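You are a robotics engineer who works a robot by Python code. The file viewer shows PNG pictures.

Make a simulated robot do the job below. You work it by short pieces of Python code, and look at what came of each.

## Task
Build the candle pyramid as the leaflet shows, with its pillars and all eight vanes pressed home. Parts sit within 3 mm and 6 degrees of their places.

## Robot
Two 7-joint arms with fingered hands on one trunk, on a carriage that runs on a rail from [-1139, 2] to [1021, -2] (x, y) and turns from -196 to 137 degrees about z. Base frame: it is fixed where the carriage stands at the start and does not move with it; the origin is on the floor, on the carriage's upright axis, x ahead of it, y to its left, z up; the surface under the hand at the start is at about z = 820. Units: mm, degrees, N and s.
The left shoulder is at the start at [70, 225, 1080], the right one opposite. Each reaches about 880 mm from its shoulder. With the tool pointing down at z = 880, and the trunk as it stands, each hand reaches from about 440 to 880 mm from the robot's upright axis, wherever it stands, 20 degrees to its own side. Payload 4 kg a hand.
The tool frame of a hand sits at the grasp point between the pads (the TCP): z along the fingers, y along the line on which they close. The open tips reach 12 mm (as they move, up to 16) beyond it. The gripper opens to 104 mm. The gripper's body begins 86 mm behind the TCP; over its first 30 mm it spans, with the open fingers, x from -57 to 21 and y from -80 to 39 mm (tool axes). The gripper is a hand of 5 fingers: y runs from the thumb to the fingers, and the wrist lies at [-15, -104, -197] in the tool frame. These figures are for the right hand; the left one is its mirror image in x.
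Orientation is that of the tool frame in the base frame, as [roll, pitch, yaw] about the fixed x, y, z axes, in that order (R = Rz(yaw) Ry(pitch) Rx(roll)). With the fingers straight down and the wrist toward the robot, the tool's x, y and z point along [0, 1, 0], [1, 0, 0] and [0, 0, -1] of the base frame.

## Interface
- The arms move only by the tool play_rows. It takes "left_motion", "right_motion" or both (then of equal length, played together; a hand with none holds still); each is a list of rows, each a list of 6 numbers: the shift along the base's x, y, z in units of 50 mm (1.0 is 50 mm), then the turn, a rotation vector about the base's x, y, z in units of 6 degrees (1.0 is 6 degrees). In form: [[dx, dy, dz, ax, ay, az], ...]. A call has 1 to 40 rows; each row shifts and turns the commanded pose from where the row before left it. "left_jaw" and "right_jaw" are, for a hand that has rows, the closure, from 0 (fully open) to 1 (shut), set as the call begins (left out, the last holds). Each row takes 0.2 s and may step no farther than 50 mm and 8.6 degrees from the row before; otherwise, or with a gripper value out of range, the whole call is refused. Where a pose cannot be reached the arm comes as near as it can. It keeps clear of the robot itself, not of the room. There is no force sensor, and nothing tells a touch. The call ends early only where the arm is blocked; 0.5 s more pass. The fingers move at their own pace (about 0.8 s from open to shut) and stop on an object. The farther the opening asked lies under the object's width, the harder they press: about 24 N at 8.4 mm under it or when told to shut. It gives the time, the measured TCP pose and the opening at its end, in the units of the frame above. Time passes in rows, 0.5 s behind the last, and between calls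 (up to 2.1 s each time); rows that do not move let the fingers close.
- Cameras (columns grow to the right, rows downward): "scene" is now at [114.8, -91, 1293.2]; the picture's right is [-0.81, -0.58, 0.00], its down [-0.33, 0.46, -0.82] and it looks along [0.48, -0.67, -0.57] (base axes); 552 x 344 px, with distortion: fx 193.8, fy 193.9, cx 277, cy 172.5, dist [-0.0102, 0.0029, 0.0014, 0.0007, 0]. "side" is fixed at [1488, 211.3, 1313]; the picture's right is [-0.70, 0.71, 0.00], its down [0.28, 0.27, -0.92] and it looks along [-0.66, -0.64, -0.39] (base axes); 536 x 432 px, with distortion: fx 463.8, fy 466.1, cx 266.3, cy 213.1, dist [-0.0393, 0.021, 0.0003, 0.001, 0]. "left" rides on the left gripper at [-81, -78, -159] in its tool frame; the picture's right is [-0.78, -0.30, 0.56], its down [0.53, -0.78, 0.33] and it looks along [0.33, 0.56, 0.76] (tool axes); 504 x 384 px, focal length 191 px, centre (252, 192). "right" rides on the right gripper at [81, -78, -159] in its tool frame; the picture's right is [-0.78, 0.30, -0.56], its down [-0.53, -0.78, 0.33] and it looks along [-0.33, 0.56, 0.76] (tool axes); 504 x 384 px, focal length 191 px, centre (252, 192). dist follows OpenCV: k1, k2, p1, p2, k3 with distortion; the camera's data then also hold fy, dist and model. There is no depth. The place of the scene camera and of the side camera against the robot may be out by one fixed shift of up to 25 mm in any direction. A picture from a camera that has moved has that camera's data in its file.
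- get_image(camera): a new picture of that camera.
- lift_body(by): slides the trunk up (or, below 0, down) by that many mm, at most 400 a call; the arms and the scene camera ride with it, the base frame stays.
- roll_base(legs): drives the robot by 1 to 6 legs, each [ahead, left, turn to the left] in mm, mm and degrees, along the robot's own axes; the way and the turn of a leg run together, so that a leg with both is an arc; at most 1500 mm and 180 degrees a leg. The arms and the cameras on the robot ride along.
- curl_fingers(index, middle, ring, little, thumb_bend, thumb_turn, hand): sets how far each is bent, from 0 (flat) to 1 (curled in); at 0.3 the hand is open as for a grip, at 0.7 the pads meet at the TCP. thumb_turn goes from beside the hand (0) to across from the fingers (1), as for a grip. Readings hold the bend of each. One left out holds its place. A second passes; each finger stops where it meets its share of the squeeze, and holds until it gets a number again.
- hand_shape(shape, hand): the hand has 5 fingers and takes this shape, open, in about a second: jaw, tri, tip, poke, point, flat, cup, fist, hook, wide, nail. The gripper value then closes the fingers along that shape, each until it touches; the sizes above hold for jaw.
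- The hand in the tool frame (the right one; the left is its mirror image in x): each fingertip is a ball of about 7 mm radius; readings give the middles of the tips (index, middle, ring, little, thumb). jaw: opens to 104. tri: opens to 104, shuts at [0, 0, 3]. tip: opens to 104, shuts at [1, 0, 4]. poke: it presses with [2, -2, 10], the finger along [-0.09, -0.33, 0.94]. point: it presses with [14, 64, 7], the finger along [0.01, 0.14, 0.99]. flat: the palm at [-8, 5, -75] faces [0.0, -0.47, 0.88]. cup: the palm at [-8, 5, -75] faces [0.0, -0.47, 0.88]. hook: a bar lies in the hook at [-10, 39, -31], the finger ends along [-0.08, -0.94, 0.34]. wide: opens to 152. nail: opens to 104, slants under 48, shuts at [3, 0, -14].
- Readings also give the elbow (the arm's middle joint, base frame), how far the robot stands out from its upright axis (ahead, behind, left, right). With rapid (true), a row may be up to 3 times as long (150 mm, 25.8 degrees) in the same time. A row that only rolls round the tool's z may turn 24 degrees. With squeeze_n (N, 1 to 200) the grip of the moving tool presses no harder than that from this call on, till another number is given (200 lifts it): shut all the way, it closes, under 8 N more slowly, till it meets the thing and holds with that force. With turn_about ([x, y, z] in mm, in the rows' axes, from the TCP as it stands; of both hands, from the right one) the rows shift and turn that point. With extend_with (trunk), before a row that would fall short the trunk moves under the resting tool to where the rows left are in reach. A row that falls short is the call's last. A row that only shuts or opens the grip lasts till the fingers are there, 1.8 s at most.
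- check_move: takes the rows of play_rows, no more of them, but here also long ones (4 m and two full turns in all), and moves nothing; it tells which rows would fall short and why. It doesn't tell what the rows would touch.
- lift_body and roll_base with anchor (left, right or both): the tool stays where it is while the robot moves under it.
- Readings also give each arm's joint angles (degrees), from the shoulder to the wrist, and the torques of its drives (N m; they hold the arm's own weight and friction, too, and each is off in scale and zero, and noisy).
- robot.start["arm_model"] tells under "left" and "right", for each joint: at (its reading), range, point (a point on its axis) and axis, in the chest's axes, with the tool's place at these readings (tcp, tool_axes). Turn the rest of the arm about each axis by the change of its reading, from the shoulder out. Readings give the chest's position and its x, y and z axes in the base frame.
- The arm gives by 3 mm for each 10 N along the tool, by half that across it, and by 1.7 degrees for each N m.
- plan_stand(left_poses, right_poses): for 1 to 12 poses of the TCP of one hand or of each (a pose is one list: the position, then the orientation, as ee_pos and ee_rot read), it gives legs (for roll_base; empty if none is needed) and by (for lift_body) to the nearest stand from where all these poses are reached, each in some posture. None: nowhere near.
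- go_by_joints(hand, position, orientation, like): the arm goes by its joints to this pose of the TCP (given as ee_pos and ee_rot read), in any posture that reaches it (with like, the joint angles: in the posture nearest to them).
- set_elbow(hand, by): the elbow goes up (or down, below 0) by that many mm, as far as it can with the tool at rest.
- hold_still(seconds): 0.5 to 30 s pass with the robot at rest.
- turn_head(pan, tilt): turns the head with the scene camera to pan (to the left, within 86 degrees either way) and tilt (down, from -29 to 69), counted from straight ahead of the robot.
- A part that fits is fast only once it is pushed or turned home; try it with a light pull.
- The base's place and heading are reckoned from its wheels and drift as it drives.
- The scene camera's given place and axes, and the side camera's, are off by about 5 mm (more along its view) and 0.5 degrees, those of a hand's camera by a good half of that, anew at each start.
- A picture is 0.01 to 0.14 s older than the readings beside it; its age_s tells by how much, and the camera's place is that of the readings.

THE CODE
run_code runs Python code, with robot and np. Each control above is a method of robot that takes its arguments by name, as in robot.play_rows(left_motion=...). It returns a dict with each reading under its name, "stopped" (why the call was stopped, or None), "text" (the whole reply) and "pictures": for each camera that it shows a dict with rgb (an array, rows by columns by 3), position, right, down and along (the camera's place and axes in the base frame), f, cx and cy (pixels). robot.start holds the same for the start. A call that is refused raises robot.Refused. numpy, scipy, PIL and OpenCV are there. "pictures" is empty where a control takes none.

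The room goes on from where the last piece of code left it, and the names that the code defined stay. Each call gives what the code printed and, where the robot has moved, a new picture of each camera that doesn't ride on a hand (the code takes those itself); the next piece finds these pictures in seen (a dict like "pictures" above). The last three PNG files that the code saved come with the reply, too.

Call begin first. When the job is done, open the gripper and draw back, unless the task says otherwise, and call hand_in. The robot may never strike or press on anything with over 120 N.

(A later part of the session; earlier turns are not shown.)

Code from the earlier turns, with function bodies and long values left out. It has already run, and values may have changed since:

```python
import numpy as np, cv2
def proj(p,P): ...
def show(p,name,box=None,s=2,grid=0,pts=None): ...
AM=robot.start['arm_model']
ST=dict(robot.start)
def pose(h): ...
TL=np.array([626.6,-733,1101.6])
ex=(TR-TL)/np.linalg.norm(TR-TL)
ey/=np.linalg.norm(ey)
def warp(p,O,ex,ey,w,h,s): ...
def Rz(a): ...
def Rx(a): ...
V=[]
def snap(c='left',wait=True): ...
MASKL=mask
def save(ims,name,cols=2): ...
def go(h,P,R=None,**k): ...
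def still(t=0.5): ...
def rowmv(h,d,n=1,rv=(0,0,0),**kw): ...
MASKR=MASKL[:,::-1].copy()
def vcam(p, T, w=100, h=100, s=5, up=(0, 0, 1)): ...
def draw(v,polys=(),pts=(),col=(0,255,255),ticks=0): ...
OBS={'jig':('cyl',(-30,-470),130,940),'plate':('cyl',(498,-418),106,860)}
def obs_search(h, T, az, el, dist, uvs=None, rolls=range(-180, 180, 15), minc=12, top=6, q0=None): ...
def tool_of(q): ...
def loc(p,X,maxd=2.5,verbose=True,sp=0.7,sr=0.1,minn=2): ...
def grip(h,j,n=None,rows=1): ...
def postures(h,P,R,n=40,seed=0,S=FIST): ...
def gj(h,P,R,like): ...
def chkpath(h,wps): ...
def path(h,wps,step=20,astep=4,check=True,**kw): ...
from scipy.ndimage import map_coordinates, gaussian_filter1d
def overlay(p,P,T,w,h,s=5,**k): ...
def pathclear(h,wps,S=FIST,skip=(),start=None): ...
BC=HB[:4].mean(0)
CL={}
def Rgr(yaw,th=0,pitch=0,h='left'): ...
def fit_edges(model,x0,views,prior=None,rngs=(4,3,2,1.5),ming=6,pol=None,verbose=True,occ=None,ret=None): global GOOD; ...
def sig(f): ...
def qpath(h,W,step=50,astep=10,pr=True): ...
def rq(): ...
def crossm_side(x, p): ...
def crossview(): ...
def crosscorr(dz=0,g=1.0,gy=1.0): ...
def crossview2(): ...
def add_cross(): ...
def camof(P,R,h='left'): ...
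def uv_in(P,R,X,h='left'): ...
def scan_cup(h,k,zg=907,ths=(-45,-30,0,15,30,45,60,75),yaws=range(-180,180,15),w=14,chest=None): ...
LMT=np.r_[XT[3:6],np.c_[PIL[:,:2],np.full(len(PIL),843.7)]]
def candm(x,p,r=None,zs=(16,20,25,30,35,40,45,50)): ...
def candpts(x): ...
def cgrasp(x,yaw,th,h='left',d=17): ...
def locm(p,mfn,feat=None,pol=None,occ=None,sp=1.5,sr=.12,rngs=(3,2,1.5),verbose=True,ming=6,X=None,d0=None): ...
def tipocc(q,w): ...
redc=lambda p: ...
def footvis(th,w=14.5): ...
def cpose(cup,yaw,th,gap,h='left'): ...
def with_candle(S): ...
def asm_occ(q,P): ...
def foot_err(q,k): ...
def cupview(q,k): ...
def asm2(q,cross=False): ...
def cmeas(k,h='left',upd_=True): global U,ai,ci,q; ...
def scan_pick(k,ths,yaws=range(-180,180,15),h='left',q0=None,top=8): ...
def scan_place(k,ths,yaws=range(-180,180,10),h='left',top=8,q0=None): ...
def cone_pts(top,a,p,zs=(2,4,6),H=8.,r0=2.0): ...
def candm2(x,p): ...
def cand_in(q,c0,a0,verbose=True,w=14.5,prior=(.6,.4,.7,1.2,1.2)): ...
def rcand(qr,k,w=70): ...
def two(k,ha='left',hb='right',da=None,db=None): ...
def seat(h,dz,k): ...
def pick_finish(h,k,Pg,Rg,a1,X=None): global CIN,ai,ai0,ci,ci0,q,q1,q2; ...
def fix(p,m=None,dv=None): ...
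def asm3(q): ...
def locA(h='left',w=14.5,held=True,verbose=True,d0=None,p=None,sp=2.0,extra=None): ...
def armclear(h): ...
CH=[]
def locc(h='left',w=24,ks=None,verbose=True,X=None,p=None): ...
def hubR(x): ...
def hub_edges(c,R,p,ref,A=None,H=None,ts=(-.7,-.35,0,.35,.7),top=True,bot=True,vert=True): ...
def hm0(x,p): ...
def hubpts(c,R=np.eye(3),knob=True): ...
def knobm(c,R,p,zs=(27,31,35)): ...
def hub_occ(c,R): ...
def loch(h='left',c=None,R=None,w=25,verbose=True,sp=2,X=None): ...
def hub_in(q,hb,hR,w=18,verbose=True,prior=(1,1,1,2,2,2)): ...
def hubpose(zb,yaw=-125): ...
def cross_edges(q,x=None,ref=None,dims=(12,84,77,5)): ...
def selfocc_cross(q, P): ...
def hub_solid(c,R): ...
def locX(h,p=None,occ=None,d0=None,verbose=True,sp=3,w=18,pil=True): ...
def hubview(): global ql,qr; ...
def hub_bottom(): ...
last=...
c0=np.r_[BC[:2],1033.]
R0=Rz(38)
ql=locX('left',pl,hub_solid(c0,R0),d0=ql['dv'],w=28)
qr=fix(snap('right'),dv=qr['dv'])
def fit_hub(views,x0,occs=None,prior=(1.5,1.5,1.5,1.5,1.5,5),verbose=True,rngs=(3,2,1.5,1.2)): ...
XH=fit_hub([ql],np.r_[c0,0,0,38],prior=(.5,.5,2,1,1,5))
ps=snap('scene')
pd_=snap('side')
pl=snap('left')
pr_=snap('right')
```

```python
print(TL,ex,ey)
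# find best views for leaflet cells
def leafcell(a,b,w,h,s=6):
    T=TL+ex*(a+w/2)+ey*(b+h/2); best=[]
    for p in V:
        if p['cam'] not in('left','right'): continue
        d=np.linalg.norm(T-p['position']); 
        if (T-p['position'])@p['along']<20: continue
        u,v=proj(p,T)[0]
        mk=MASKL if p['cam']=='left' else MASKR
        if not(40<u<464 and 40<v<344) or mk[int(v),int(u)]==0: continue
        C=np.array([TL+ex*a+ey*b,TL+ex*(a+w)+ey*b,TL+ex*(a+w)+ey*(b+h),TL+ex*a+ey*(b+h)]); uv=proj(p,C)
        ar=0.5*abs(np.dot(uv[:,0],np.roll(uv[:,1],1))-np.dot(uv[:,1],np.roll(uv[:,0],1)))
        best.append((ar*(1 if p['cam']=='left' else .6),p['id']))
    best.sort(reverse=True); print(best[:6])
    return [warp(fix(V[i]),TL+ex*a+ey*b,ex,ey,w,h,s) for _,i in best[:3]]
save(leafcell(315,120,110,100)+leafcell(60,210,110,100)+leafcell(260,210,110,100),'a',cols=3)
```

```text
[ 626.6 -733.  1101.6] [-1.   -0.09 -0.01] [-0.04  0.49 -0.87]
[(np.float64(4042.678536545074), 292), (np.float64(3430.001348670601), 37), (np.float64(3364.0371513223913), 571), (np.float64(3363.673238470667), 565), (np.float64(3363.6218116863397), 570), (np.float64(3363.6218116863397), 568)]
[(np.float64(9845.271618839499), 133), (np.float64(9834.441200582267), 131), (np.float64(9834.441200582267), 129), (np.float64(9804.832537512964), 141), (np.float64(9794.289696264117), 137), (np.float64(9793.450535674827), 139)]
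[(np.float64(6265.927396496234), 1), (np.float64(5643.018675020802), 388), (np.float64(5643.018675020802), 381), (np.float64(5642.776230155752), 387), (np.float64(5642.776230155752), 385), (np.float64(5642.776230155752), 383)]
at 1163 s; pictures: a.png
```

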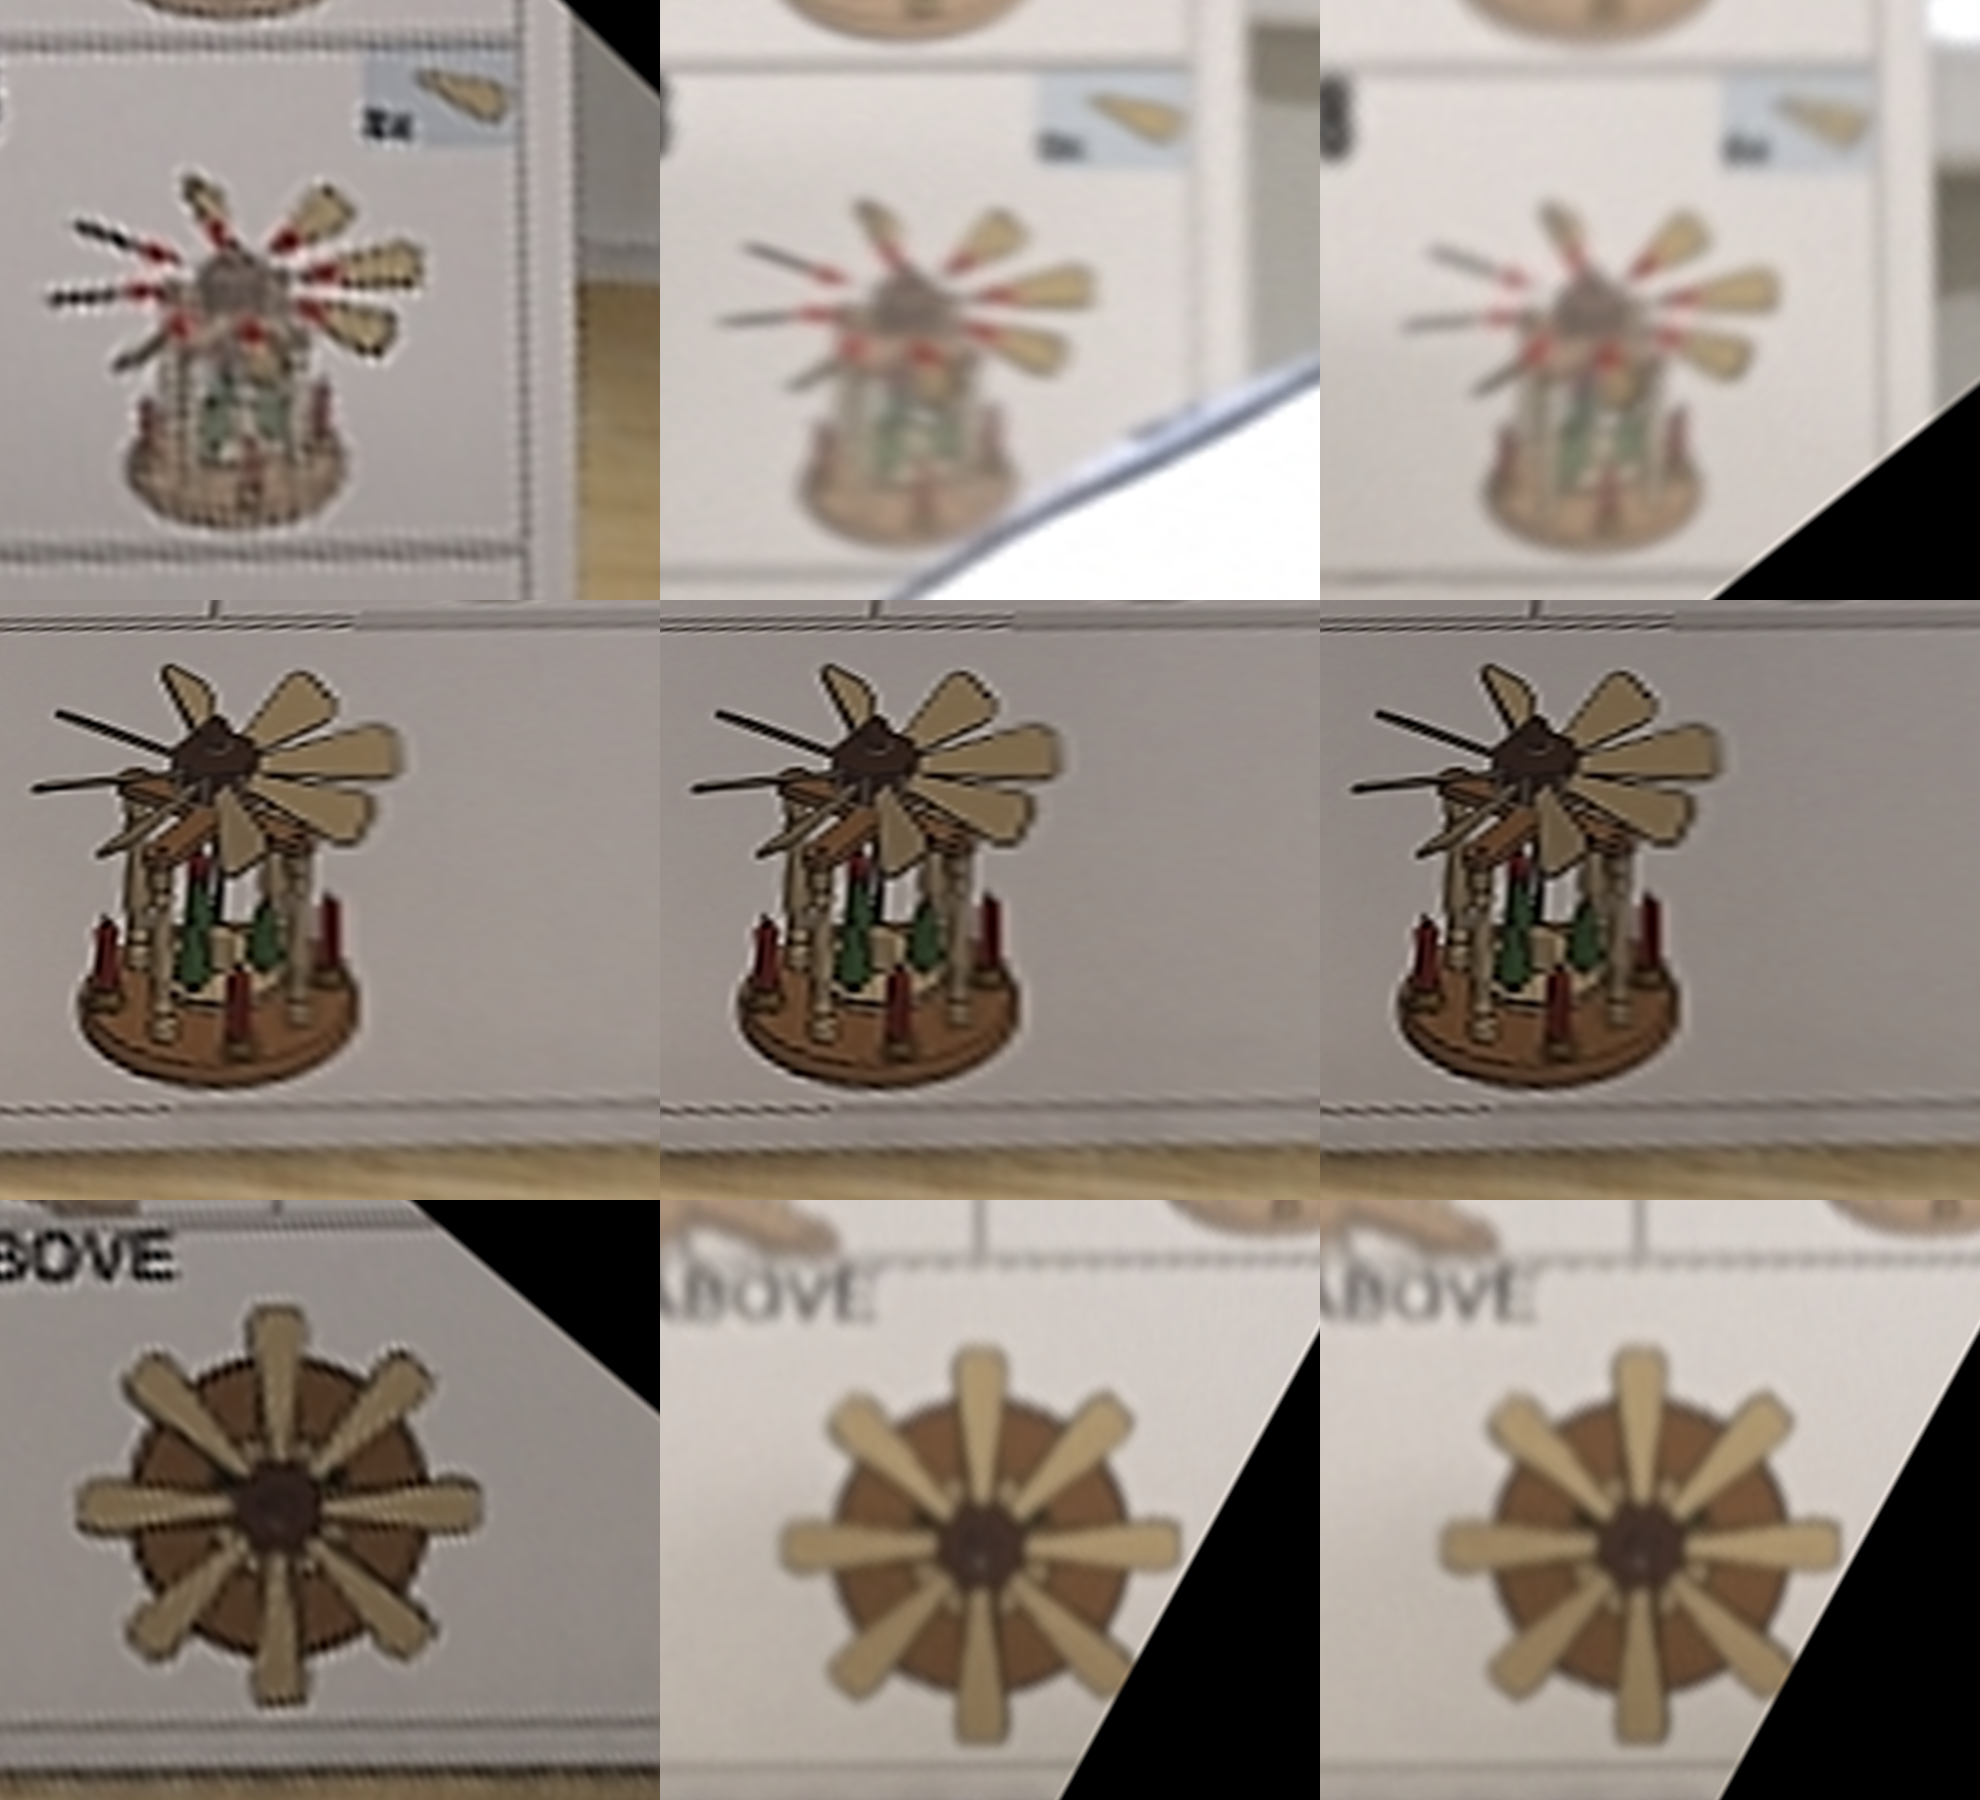

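```python
HC=np.array([491.9,-417.0,1032.5])
CL['hub']=hubpts(HC,Rz(39.8))
OBS['tt']=('cyl',(HC[0],HC[1]),34,1080)
print([np.array(CL['vane%d'%k]).mean(0).round(1) for k in range(1,9)], np.array(CL['vrack']).min(0),np.array(CL['vrack']).max(0))
print(LMT, CH)
o=obs_search('left',np.array([830,-584,895.]),90,22,150,minc=15,q0=[10,50,0,100,-60,-40,0])
print(AM['left']['range'],AM['right']['range'])
for ph in(-5,15,40):
    d=Rz(ph)@[1,0,0]; w=Rz(ph)@Rx(35)@[0,1,0]; n=np.cross(d,w)
    R=np.c_[-w,n,-d]; print('phi',ph); postures('left',HC+d*125,R,n=25)
```

```text
[array([ 804.5, -583. ,  895. ,    2. ]), array([ 859.5, -583. ,  895. ,    2. ]), array([ 914.5, -583. ,  895. ,    2. ]), array([ 969.5, -583. ,  895. ,    2. ]), array([1024.5, -583. ,  895. ,    2. ]), array([1079.5, -583. ,  895. ,    2. ]), array([1134.5, -583. ,  895. ,    2. ]), array([1189.5, -583. ,  895. ,    2. ])] [ 792 -586  840    3] [1202 -580  840    3]
[[1013.89 -402.39  844.08]
 [ 968.98 -402.02  844.12]
 [ 923.99 -401.72  844.03]
 [ 933.3  -501.8   843.7 ]
 [ 886.4  -501.41  843.7 ]
 [ 839.51 -501.04  843.7 ]
 [ 792.66 -500.58  843.7 ]] [array([ 840.69, -331.43,  843.7 ]), array([ 887.56, -331.73,  843.7 ]), array([ 934.41, -332.04,  843.7 ])]
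65 P [ 882. -614. 1032.] q [  2.  28. -19. 106. -56. -23.   7.] (46.6, 'vanes', 2) (422, 110) roll 60 mg 38
65 P [ 844. -618. 1040.] q [  5.  31. -26. 106. -54. -24.  -6.] (52.2, 'vanes', 0) (422, 110) roll 75 mg 38
65 P [ 692. -582.  952.] q [ 29.  40. -69. 102. -29. -31. -75.] (45.6, 'vanes', 2) (422, 110) roll 150 mg 42
65 P [ 683. -568.  917.] q [ 33.  40. -78. 100. -25. -34. -87.] (46.3, 'bench', 0) (422, 110) roll 165 mg 44
65 P [ 875. -610. 1044.] q [ -0.  26. -17. 106. -68. -19.  15.] (55.9, 'vanes', 2) (452, 110) roll 60 mg 38
65 P [ 835. -613. 1050.] q [  4.  32. -26. 107. -64. -20.   3.] (60.5, 'vanes', 0) (452, 110) roll 75 mg 37
[[-66.0, 170.0], [-23.0, 147.0], [-147.0, 147.0], [2.0, 144.0], [-164.0, 164.0], [-115.0, 115.0], [-172.0, 172.0]] [[-66.0, 170.0], [-23.0, 147.0], [-147.0, 147.0], [2.0, 144.0], [-164.0, 164.0], [-115.0, 115.0], [-172.0, 172.0]]
phi -5
mg 57 [ 27.  40. -70.  87.  20.  58.  66.] elbow [1024. -199. 1083.] (19.7, 'hub', 6)
mg 50 [  8.  27. -36.  87. -16.  57.  92.] elbow [ 965. -125. 1020.] (19.7, 'hub', 6)
mg 23 [  62.   36. -124.   87. -120.  -77. -139.] elbow [1009. -314. 1181.] (19.7, 'hub', 6)
mg 18 [  39.   41.  -87.   87. -146.  -62. -124.] elbow [1031. -236. 1114.] (19.7, 'hub', 6)
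mg 12 [ -0. -11.  11.  87. 110. -86. -57.] elbow [761. -86. 988.] (19.7, 'hub', 6)
mg 9 [  5.  23. -29.  87. 155. -59. -82.] elbow [ 943. -111. 1008.] (19.7, 'hub', 6)
phi 15
mg 41 [  8.  41. -61. 103.  33.  49.  36.] elbow [1032. -115. 1060.] (44.4, 'crack', 6)
mg 20 [  17.   44.  -73.  103. -137.  -53. -152.] elbow [1044. -148. 1078.] (44.4, 'crack', 6)
mg 11 [-16.  16. -20. 103. 153. -47. -97.] elbow [ 906.    5. 1001.] (44.4, 'crack', 6)
mg 10 [-20. -13.   6. 103. -64.  69. 108.] elbow [ 748.   24. 1003.] (44.4, 'crack', 6)
mg 9 [-19. -14.   7. 103. 115. -70. -71.] elbow [ 741.   22. 1004.] (44.4, 'crack', 6)
phi 40
mg 35 [-14.  29. -54. 109.  40.  51.   0.] elbow [ 969.   -7. 1023.] (54.0, 'cross', 1)
mg 16 [-38.  -7. -15. 109. -32.  48.  61.] elbow [ 775.  122. 1044.] (54.0, 'cross', 1)
mg 14 [ -38.   -9.  -13.  109.  144.  -49. -116.] elbow [ 761.  123. 1048.] (54.0, 'cross', 1)
mg 11 [  21.   36.  -97.  109. -110.  -77.  161.] elbow [1007. -167. 1055.] (54.0, 'cross', 1)
mg 6 [ -23.   21.  -42.  109. -157.  -45. -166.] elbow [ 930.   43. 1020.] (54.0, 'cross', 1)
at 1163 s; pictures: none, as the robot has not moved
```

```python
P0,R0=pose('left')
W=[(P0+[0,0,30],R0),(np.array([640,-470,1150.]),Rgr(-80,-20)),(np.array([780,-560,1130.]),Rgr(-30,0))]
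print(pathclear('left',W),chkpath('left',W)[:200])
path('left',W,step=35,astep=7)
oo=o[1]
print(pathclear('left',[(oo[1],oo[2])]))
gj('left',oo[1],oo[2],oo[3]); still(0.6)
p=snap('left'); pv1=loc(p,LMT)
save([show(p,None,s=2),draw(vcam(pv1,[830,-584,895],130,130,7),ticks=70)],'a')
```

```text
(43.4, 'tt', 0, array([ 501., -405., 1119.])) every row is in reach
left fingertips at the last pose, as now bent (base frame): [[766.0, -584.0, 1124.0], [790.0, -561.0, 1175.0], [805.0, -566.0, 1183.0], [816.0, -572.0, 1190.0], [795.0, -535.0, 1
left at [ 781.3 -559.1 1127.2] err [ 1.3  0.9 -2.8] q [81.5, 56.1, -78.8, 110.9, 71.0, -62.0, 27.4] elbow [1092.3, -273.5, 1295.7] tips [[-0.1, 27.7, 4.0], [9.0, -4.0, -47.7], [0.4, -29.7, 3.3]]
(52.2, 'vanes', 0, array([ 844., -618., 1040.]))
left at [842.6, -616.8, 1039.7] [10.7, 39.0, -36.2, 106.9, -56.4, -31.2, 4.1] [1026.4, -135.9, 1056.9]
loc: too few 0
at 1171 s; pictures: scene, side, a.png
```

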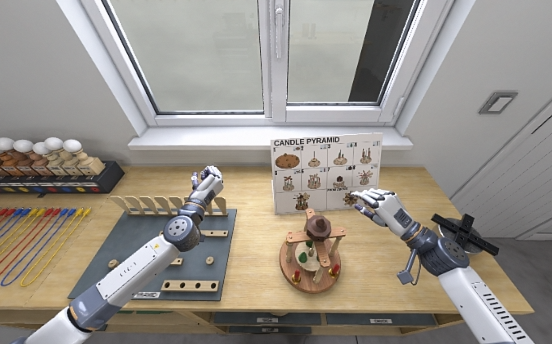

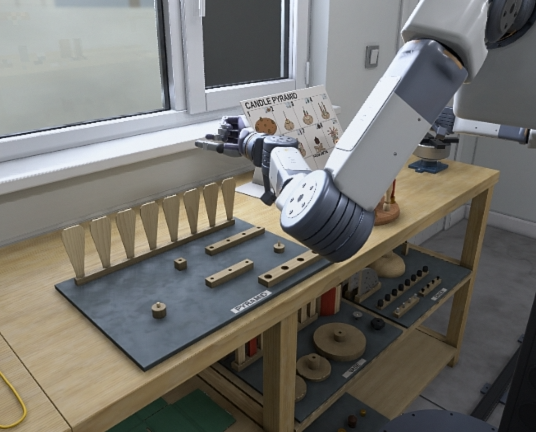

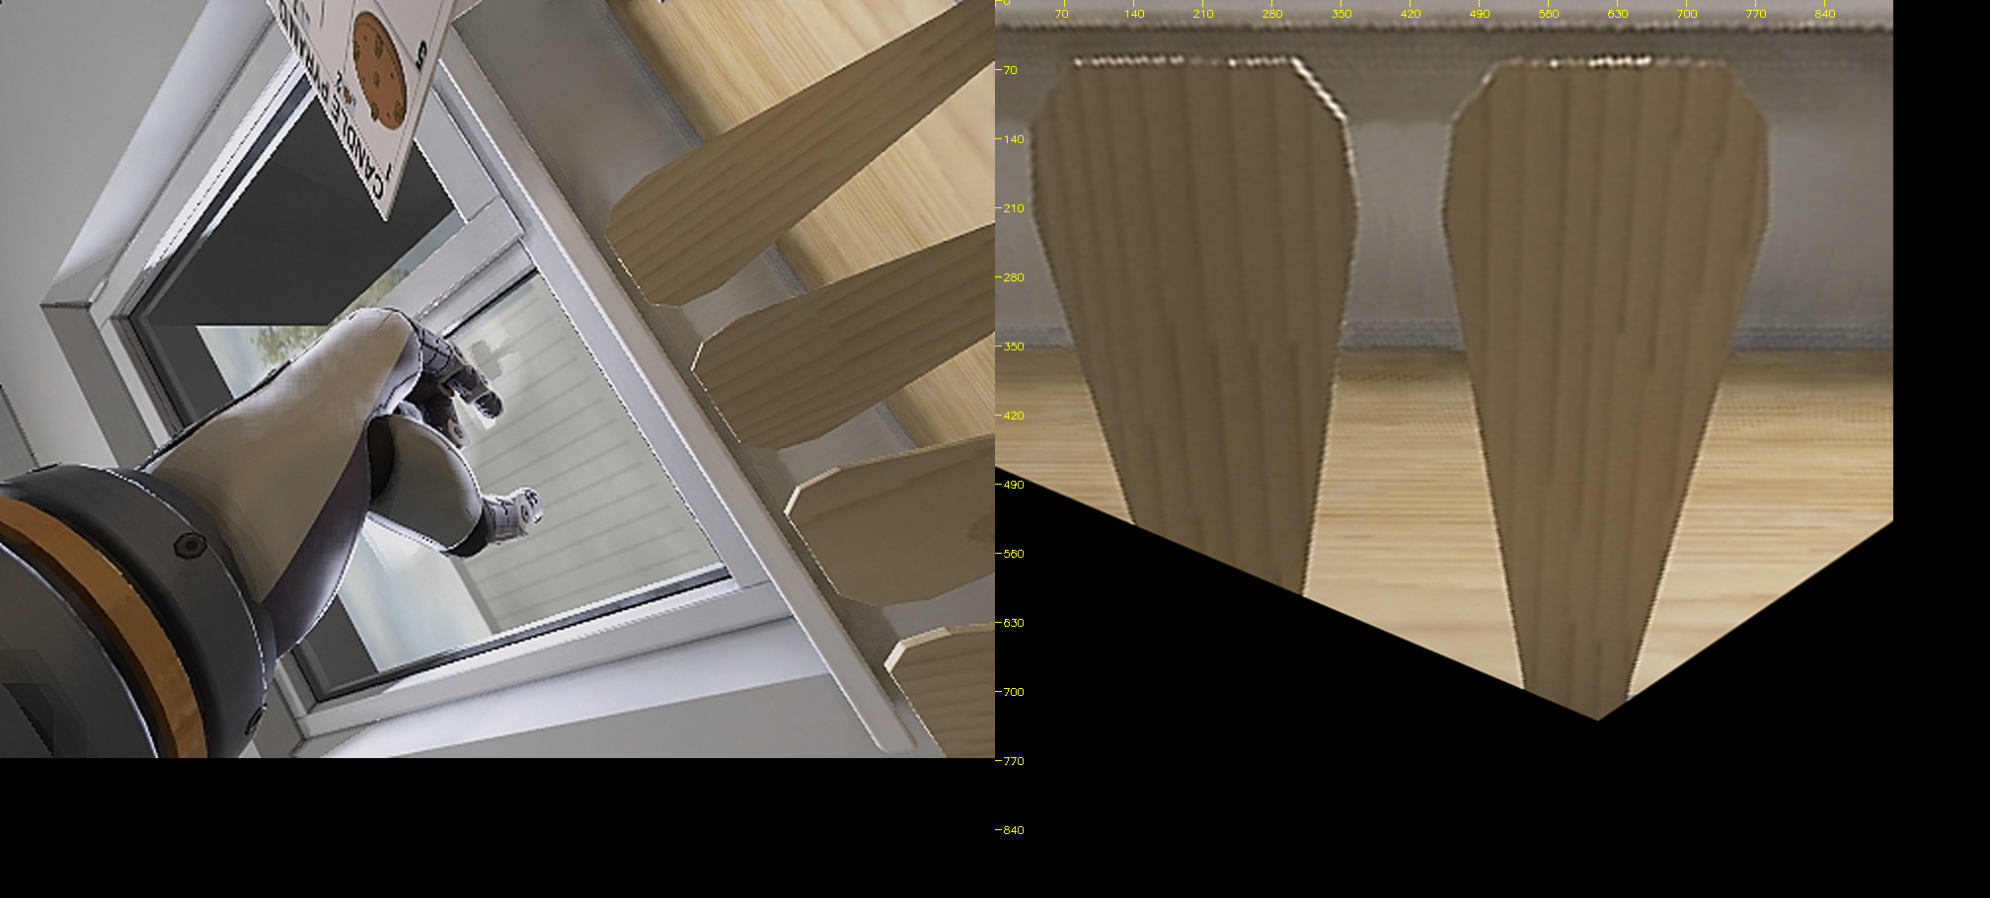

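```python
P0,R0=pose('left'); C0=camof(P0,R0); Rr=Rx(22); R1=Rr@R0; P1=C0+[0,10,10]+Rr@(P0-C0)
print(P1, uv_in(P1,R1,[[804,-583,846],[804,-583,949],[860,-583,846]]))
Rr=Rx(-22); R1=Rr@R0; P1=C0+[0,10,10]+Rr@(P0-C0)
print(P1, uv_in(P1,R1,[[804,-583,846],[804,-583,949],[860,-583,846]]))
Rr=Rx(16); R1=Rr@R0; P1=C0+[0,25,15]+Rr@(P0-C0)
print(P1, uv_in(P1,R1,[[804,-583,846],[804,-583,949],[860,-583,846]]),pathclear('left',[(P1,R1)]))
```

```text
[ 842.6  -626.96  978.37] [[371.54 105.1 ]
 [259.84 172.36]
 [413.17 164.74]]
[ 842.6  -561.78 1108.36] [[1255.33 -570.36]
 [ 424.04   56.27]
 [1690.76 -341.53]]
[ 842.6  -609.26 1003.51] [[393.63  92.1 ]
 [282.03 161.48]
 [435.6  150.75]] (24.6, 'vanes', 0, array([ 843., -609., 1004.]))
at 1171 s; pictures: none, as the robot has not moved
```

```python
go('left',P1,R1,step=20,astep=4); still(0.6); p=snap('left'); pv2=loc(p,LMT)
Ph=np.array([804.5,-583,990.]); Rh=Rgr(0,0)
W=[(P1+[0,10,25],R1),(Ph+[0,0,20],Rh),(Ph,Rh)]
print(pathclear('left',W),chkpath('left',W)[:100]); qpath('left',W)
save([show(p,None,s=2),draw(vcam(pv2,[830,-584,895],130,130,7),ticks=70)],'a')
```

```text
left at [ 845.2 -609.8 1003.7] err [ 2.6  -0.54  0.19] ang 0.2 gap 40.5 q [18.7, 45.7, -45.6, 110.2, -26.0, -39.8, -11.4]
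loc: too few 0
(37.5, 'vanes', 0, array([ 844., -604., 1016.])) every row is in reach
left fingertips at the last pose, as now bent (base frame): [[804.0, -611.0, 9
[ 843. -599. 1029.] [ 20.  48. -46. 115. -22. -43. -13.]
[ 839. -598. 1027.] [ 21.  45. -44. 116. -17. -50. -11.]
[ 835. -596. 1025.] [ 21.  42. -42. 116. -12. -56.  -8.]
[ 831. -594. 1023.] [ 22.  39. -40. 116.  -8. -62.  -5.]
[ 827. -593. 1021.] [ 23.  36. -37. 116.  -4. -67.  -2.]
[ 824. -591. 1019.] [ 24.  33. -35. 115.  -0. -72.   1.]
[ 820. -590. 1017.] [ 24.  30. -31. 114.   3. -77.   5.]
[ 816. -588. 1016.] [ 25.  27. -28. 113.   6. -81.   9.]
[ 812. -586. 1014.] [ 26.  25. -25. 111.  10. -84.  13.]
[ 808. -585. 1012.] [ 26.  22. -21. 109.  13. -88.  17.]
[ 804. -583. 1010.] [ 26.  20. -17. 107.  16. -90.  21.]
[ 804. -583.  990.] [ 24.  20. -18. 106.  15. -87.  21.]
at 1173 s; pictures: scene, side, a.png
```

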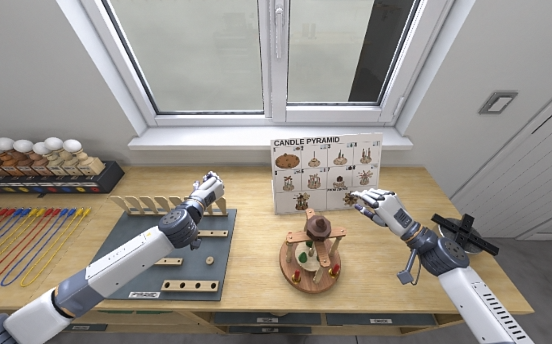

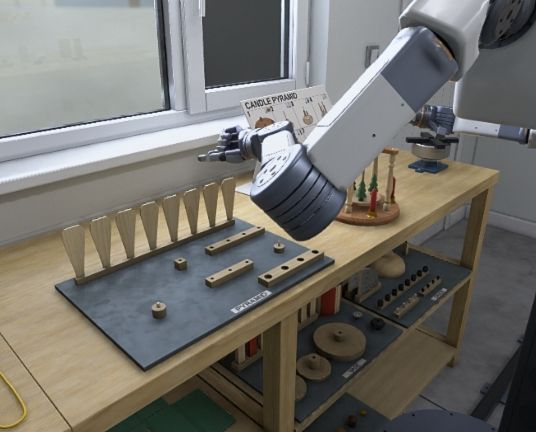

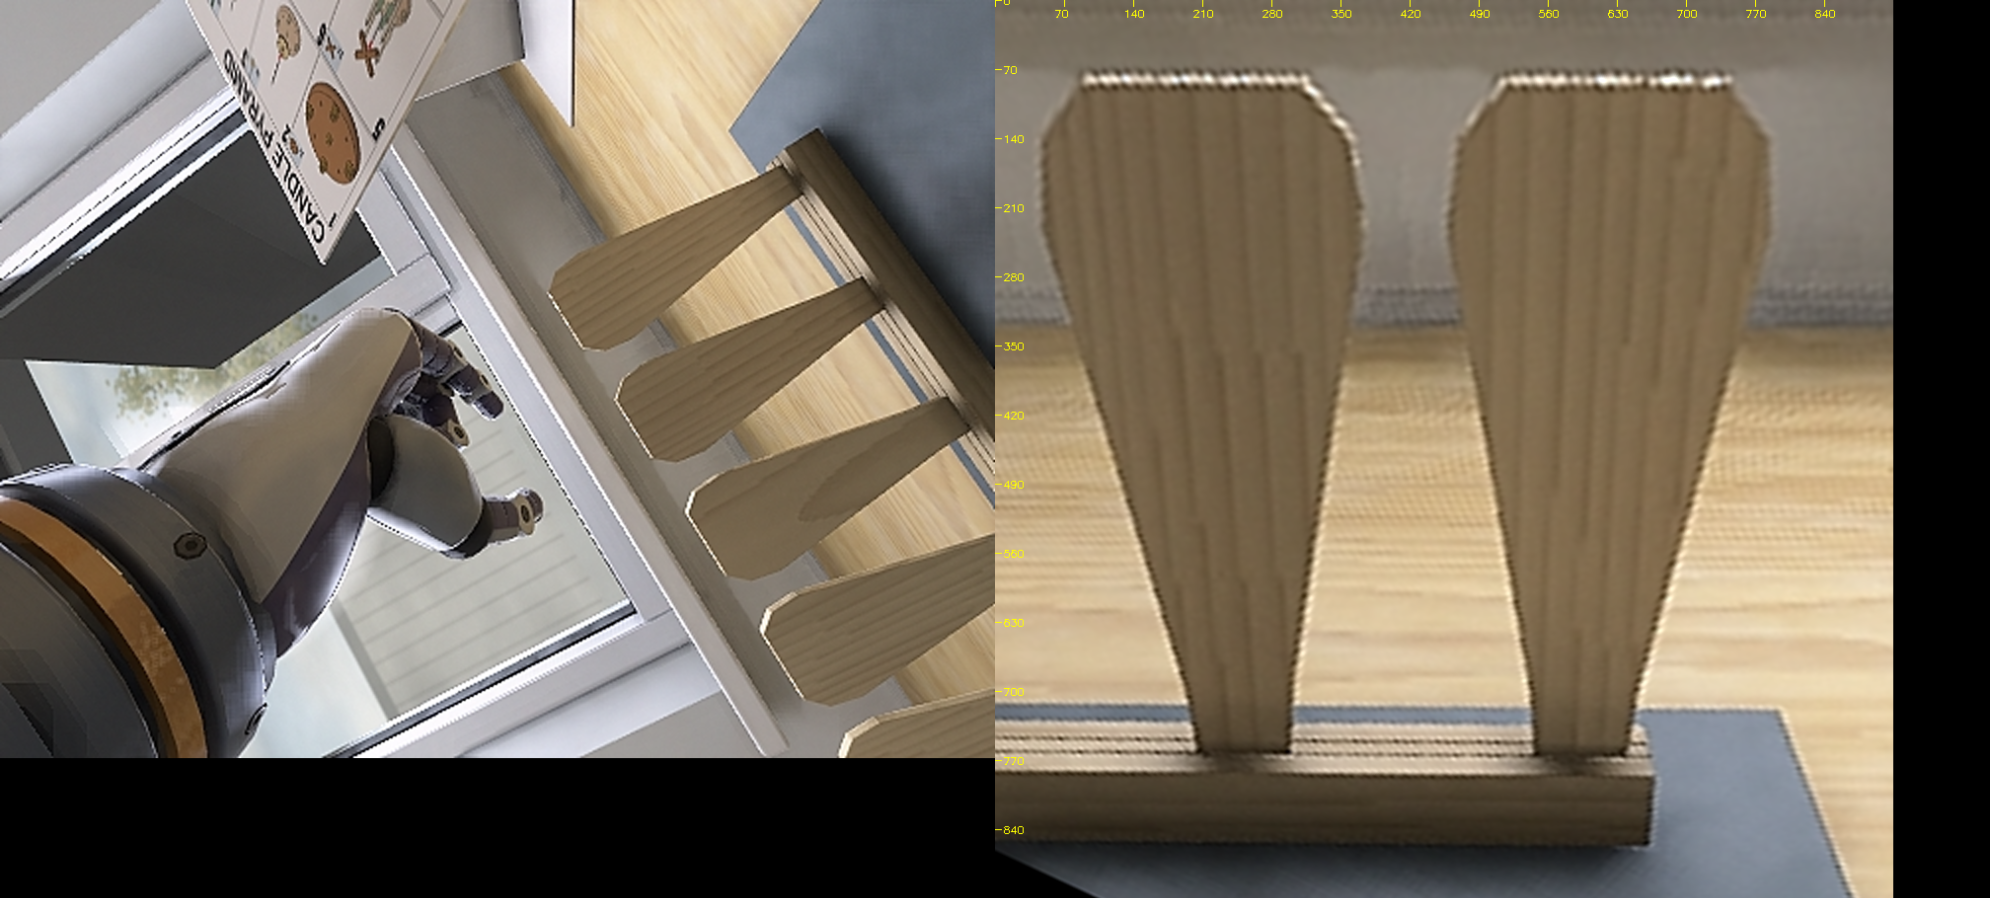

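```python
path('left',W,step=25,astep=6); still(0.6); p=snap('left'); pv3=loc(p,LMT)
def pvw(q,y=-581.5,x0=890,z0=960,w=120,h=135,s=7):
    im=warp(q,np.array([x0,y,z0]),np.array([-1,0,0.]),np.array([0,0,-1.]),w,h,s).copy()
    for x in range(int(x0-w)//10*10+10,int(x0),10):
        u=int((x0-x)*s); cv2.line(im,(u,0),(u,8),(255,255,0),1); cv2.putText(im,str(x),(u-12,20),0,0.4,(255,255,0),1)
    for z in range(int(z0-h)//10*10+10,int(z0),10):
        v=int((z0-z)*s); cv2.line(im,(0,v),(8,v),(255,255,0),1); cv2.putText(im,str(z),(10,v+4),0,0.4,(255,255,0),1)
    return im
save([pvw(pv1),pvw(pv2),pvw(pv3),show(p,None,s=1.7)],'a')
```

```text
left at [ 803.  -583.   990.2] err [-1.5  0.   0.2] q [24.1, 19.0, -17.1, 105.9, 14.1, -87.5, 20.6] elbow [927.6, -220.2, 1031.3] tips [[-0.1, 27.7, 4.0], [9.0, -4.0, -47.7], [0.4, -29.7, 3.3]]
loc n 4 dv [ 0.59  0.26  0.04  0.03 -0.04 -0.06] res [0.05 0.   0.1  0.08]
at 1178 s; pictures: scene, side, a.png
```

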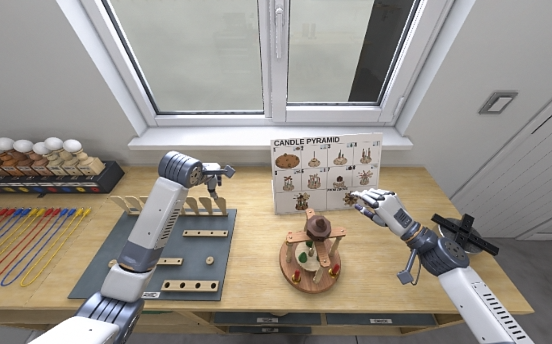

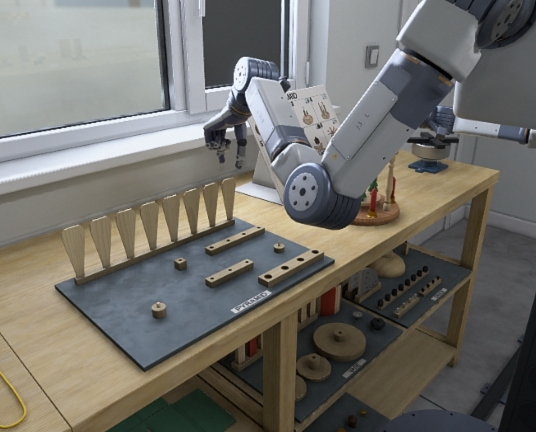

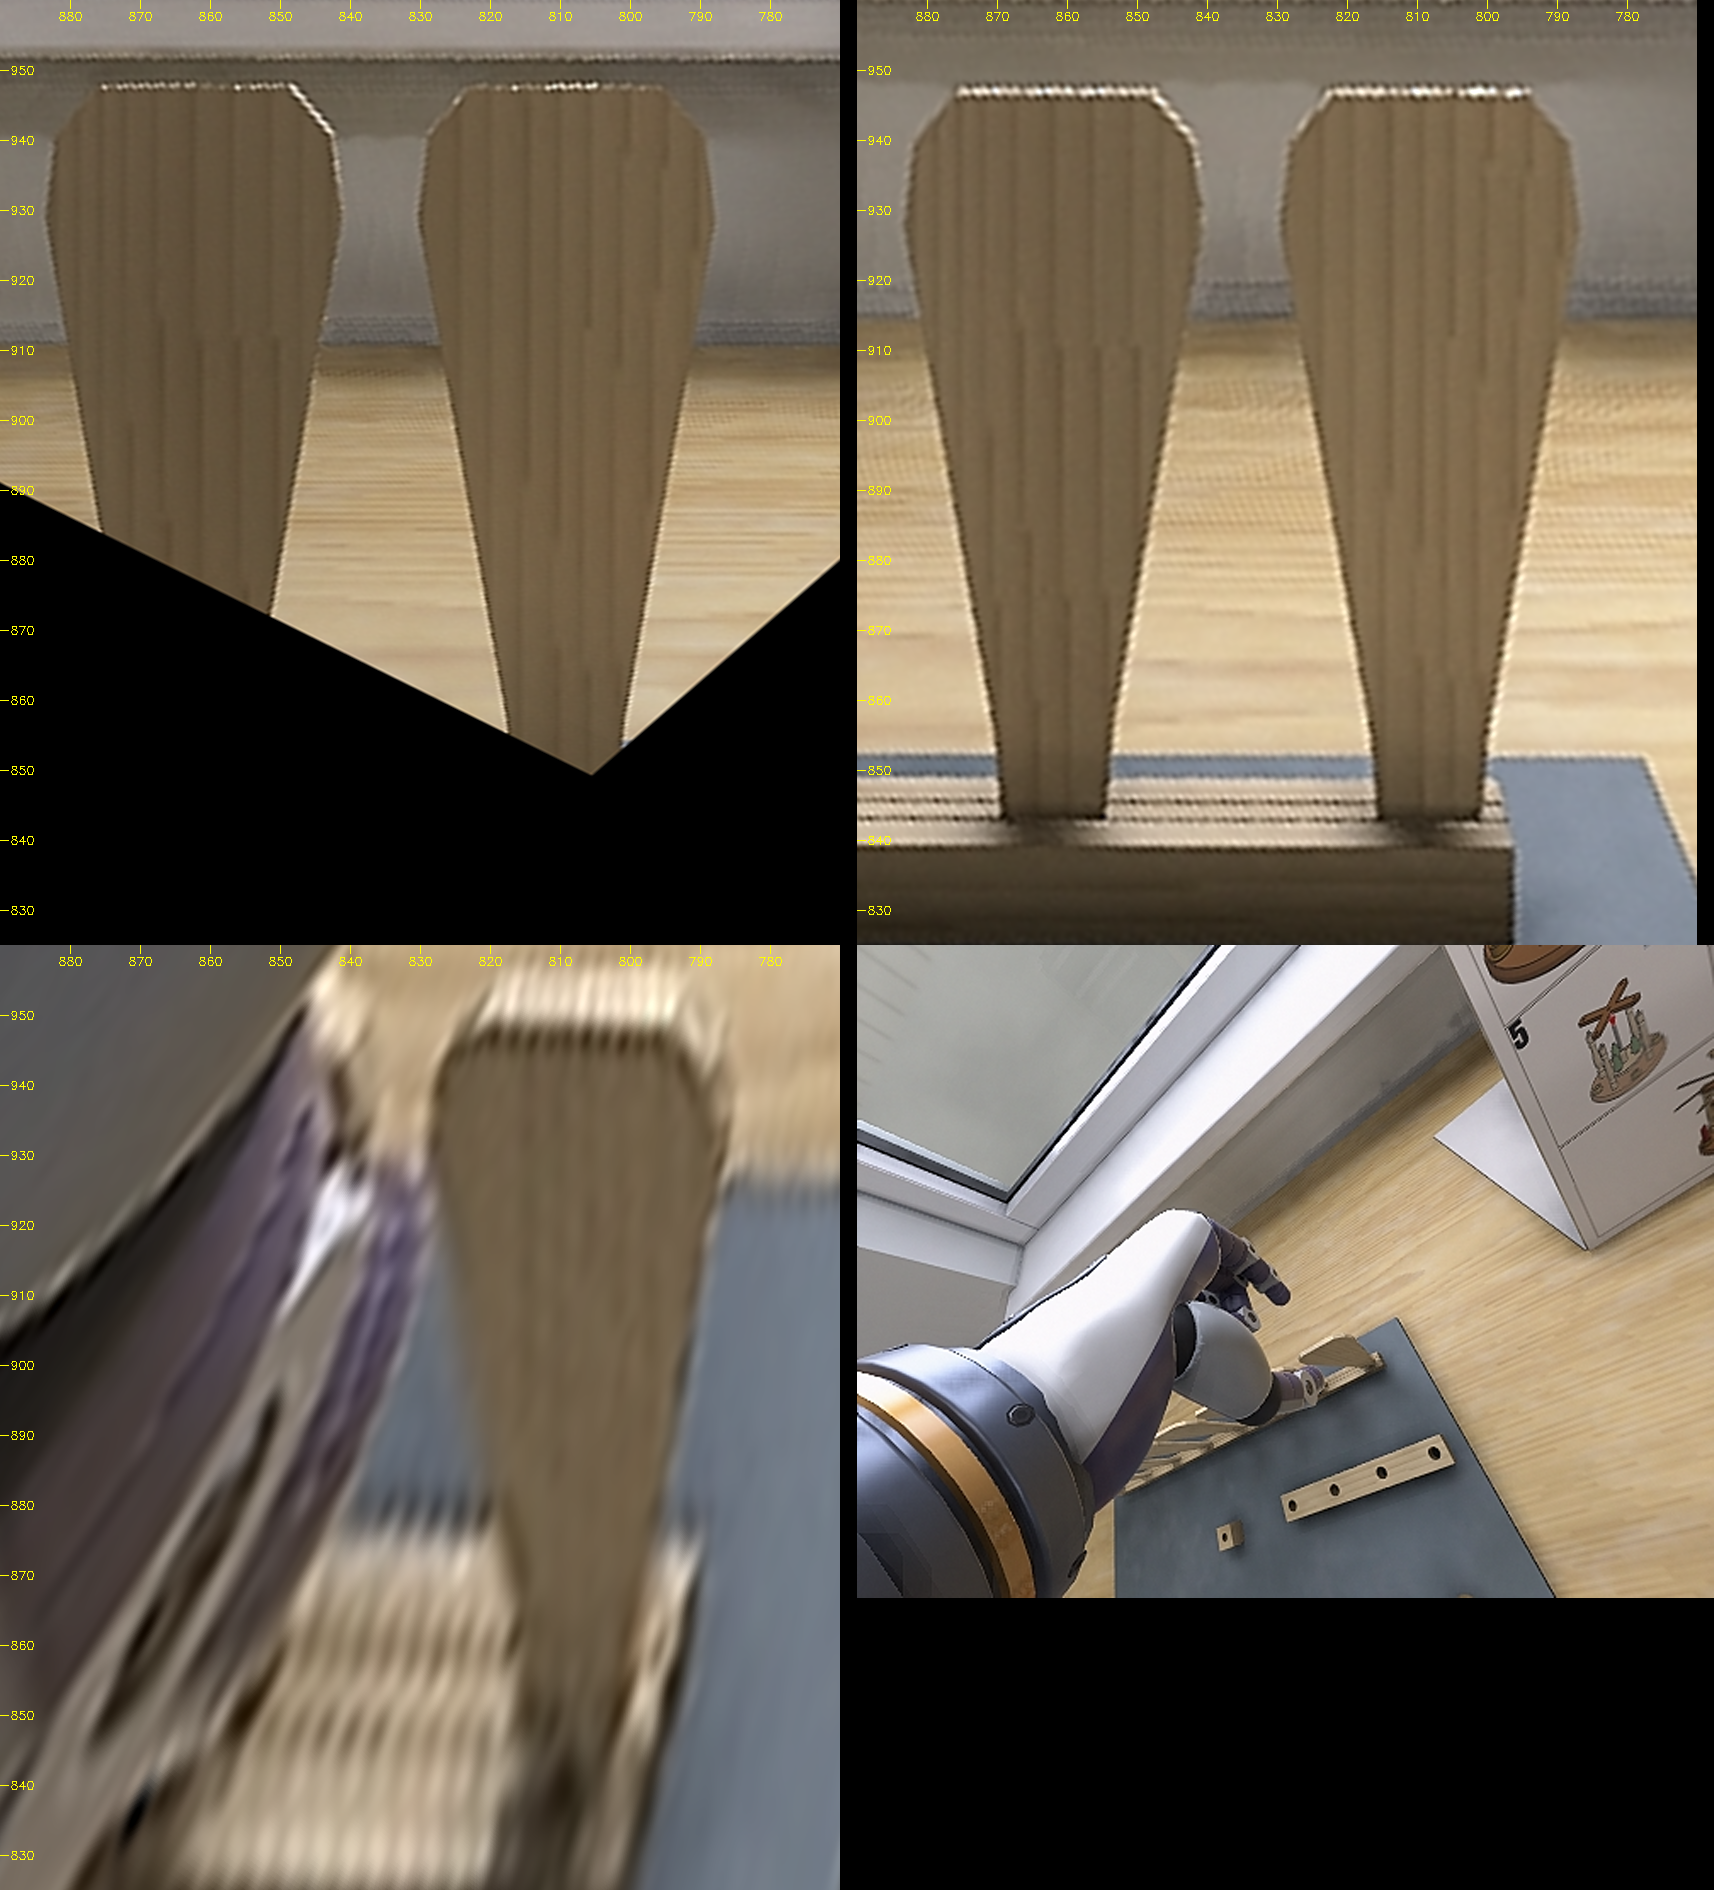

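```python
VO=np.array([(0,7),(10,8),(85,21),(96,20),(104,14)],float)
VX=[808.2+53.3*k for k in range(8)]; VY=[-583.0-0.0075*53.3*k for k in range(8)]; VZ=843.7
def vanepts(S,d,w,r=2):
    L=[]
    for s in np.arange(0,104.1,4):
        hw=np.interp(s,VO[:,0],VO[:,1])-r*0.5
        for t in np.linspace(-hw,hw,max(3,int(hw/2)+1)): L.append(np.r_[S+d*s+w*t,r])
    return L
for k in range(8): CL['vane%d'%(k+1)]=vanepts(np.array([VX[k],VY[k],VZ]),np.array([0,0,1.]),np.array([1.,0,0]))
OBS['vanes']=('box',(785,-592,820),(1205,-578,950))
grip('left',0.78,8)
Pk=np.array([VX[0],VY[0],928.])
go('left',Pk+[0,0,35],Rh,step=15); go('left',Pk,Rh,step=8); still(0.6)
p=snap('left'); q=loc(p,LMT); print('tool',tool_of(q)[0])
save([show(p,None,box=(190,150,350,300),s=6),draw(vcam(q,Pk,70,70,12),pts=[Pk])],'a')
```

```text
gap 22.5 tips [[-0.4, 10.2, 1.9], [9.2, -4.3, -50.0], [25.2, -7.0, -57.6], [36.1, -8.1, -64.4], [-0.9, -12.2, 1.1]]
left at [ 808.8 -582.8  962.9] err [ 0.6  0.2 -0.1] ang 0.2 gap 19.9 q [21.6, 19.5, -17.0, 103.8, 13.7, -83.0, 20.1]
left at [ 810.  -582.7  927.9] err [ 1.8  0.3 -0.1] ang 0.4 gap 19.9 q [18.9, 19.2, -17.5, 100.8, 12.1, -77.1, 20.1]
loc n 4 dv [ 0.32  0.4  -0.58  0.03  0.01 -0.02] res [0.02 0.05 0.06 0.1 ]
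tool [ 809.72 -582.3   928.47]
at 1182 s; pictures: scene, side, a.png
```

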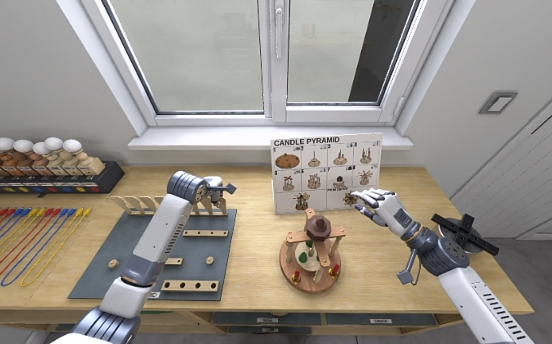

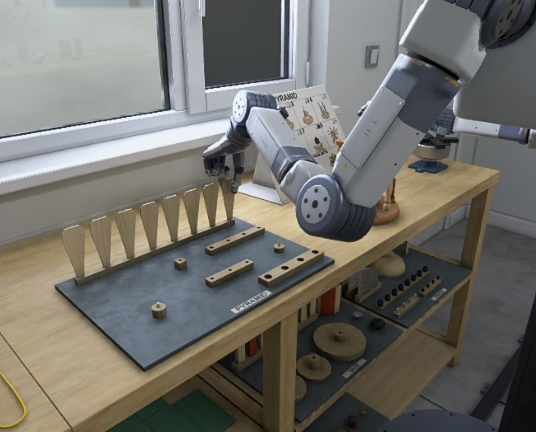

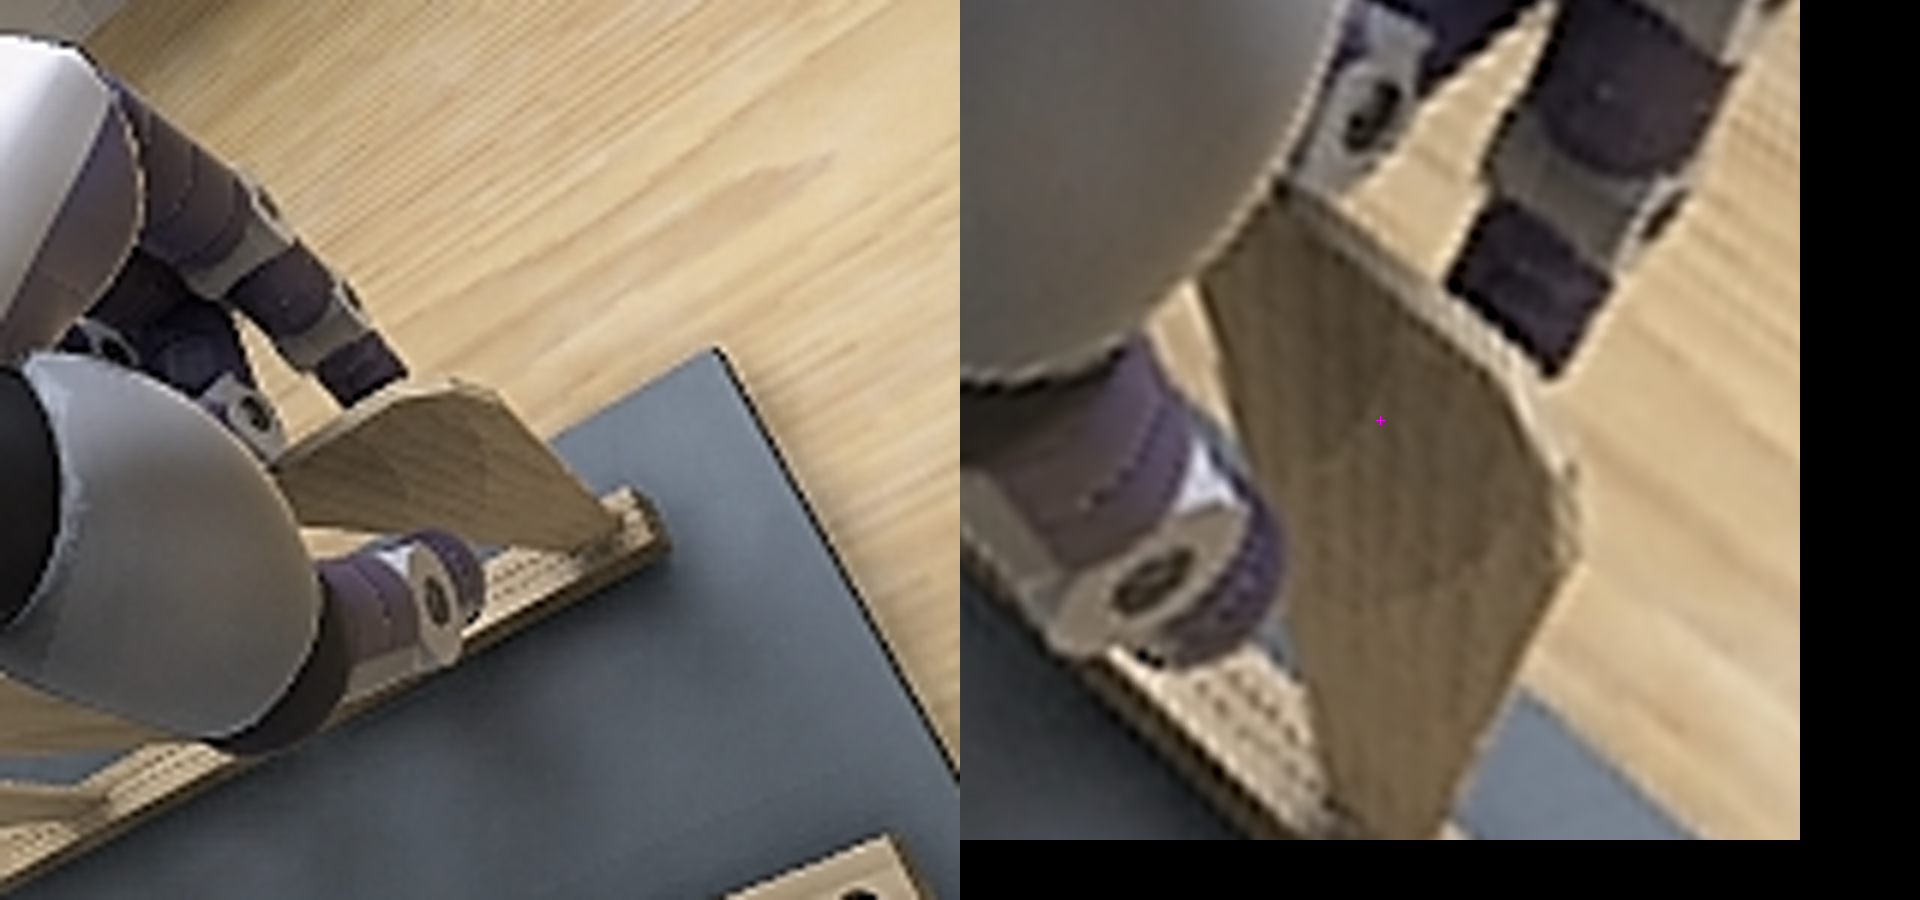

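```python
rowmv('left',[-1.5,-0.4,0],2)
grip('left',0.92,7); grip('left',1.0,7); still(0.8); print(ST['left_finger_gap'],ST['left_fingertips'],pose('left')[0])
p0=snap('left')
rowmv('left',[0,0,8],4); p1=snap('left')
rowmv('left',[0,0,22],5); still(0.6); p2=snap('left'); print(ST['left_finger_gap'],ST['left_fingertips'],pose('left')[0])
save([show(p,None,box=(225,185,325,275),s=8) for p in(p0,p1,p2)],'a',cols=3)
```

```text
gap 6.2 tips [[-1.1, 11.4, 3.6], [9.4, -3.8, -46.9], [25.0, -6.8, -54.6], [37.4, -8.4, -62.7], [0.0, -13.0, 2.9]]
gap 0.0 tips [[-2.3, 6.1, 4.0], [8.2, -3.7, -53.2], [25.1, -6.2, -60.8], [36.5, -8.4, -65.4], [-0.1, -7.4, 3.4]]
0.0 [[-2.3, 6.1, 4.0], [7.6, -3.0, -58.2], [24.9, -6.5, -64.8], [37.5, -4.6, -70.3], [-0.1, -7.4, 3.4]] [ 808.6 -583.3  928.2]
0.0 [[-2.3, 6.1, 4.0], [7.8, -2.2, -59.3], [25.2, -3.6, -66.1], [36.9, -6.4, -71.1], [-0.1, -7.4, 3.4]] [ 808.3 -582.8  956.8]
at 1189 s; pictures: scene, side, a.png
```

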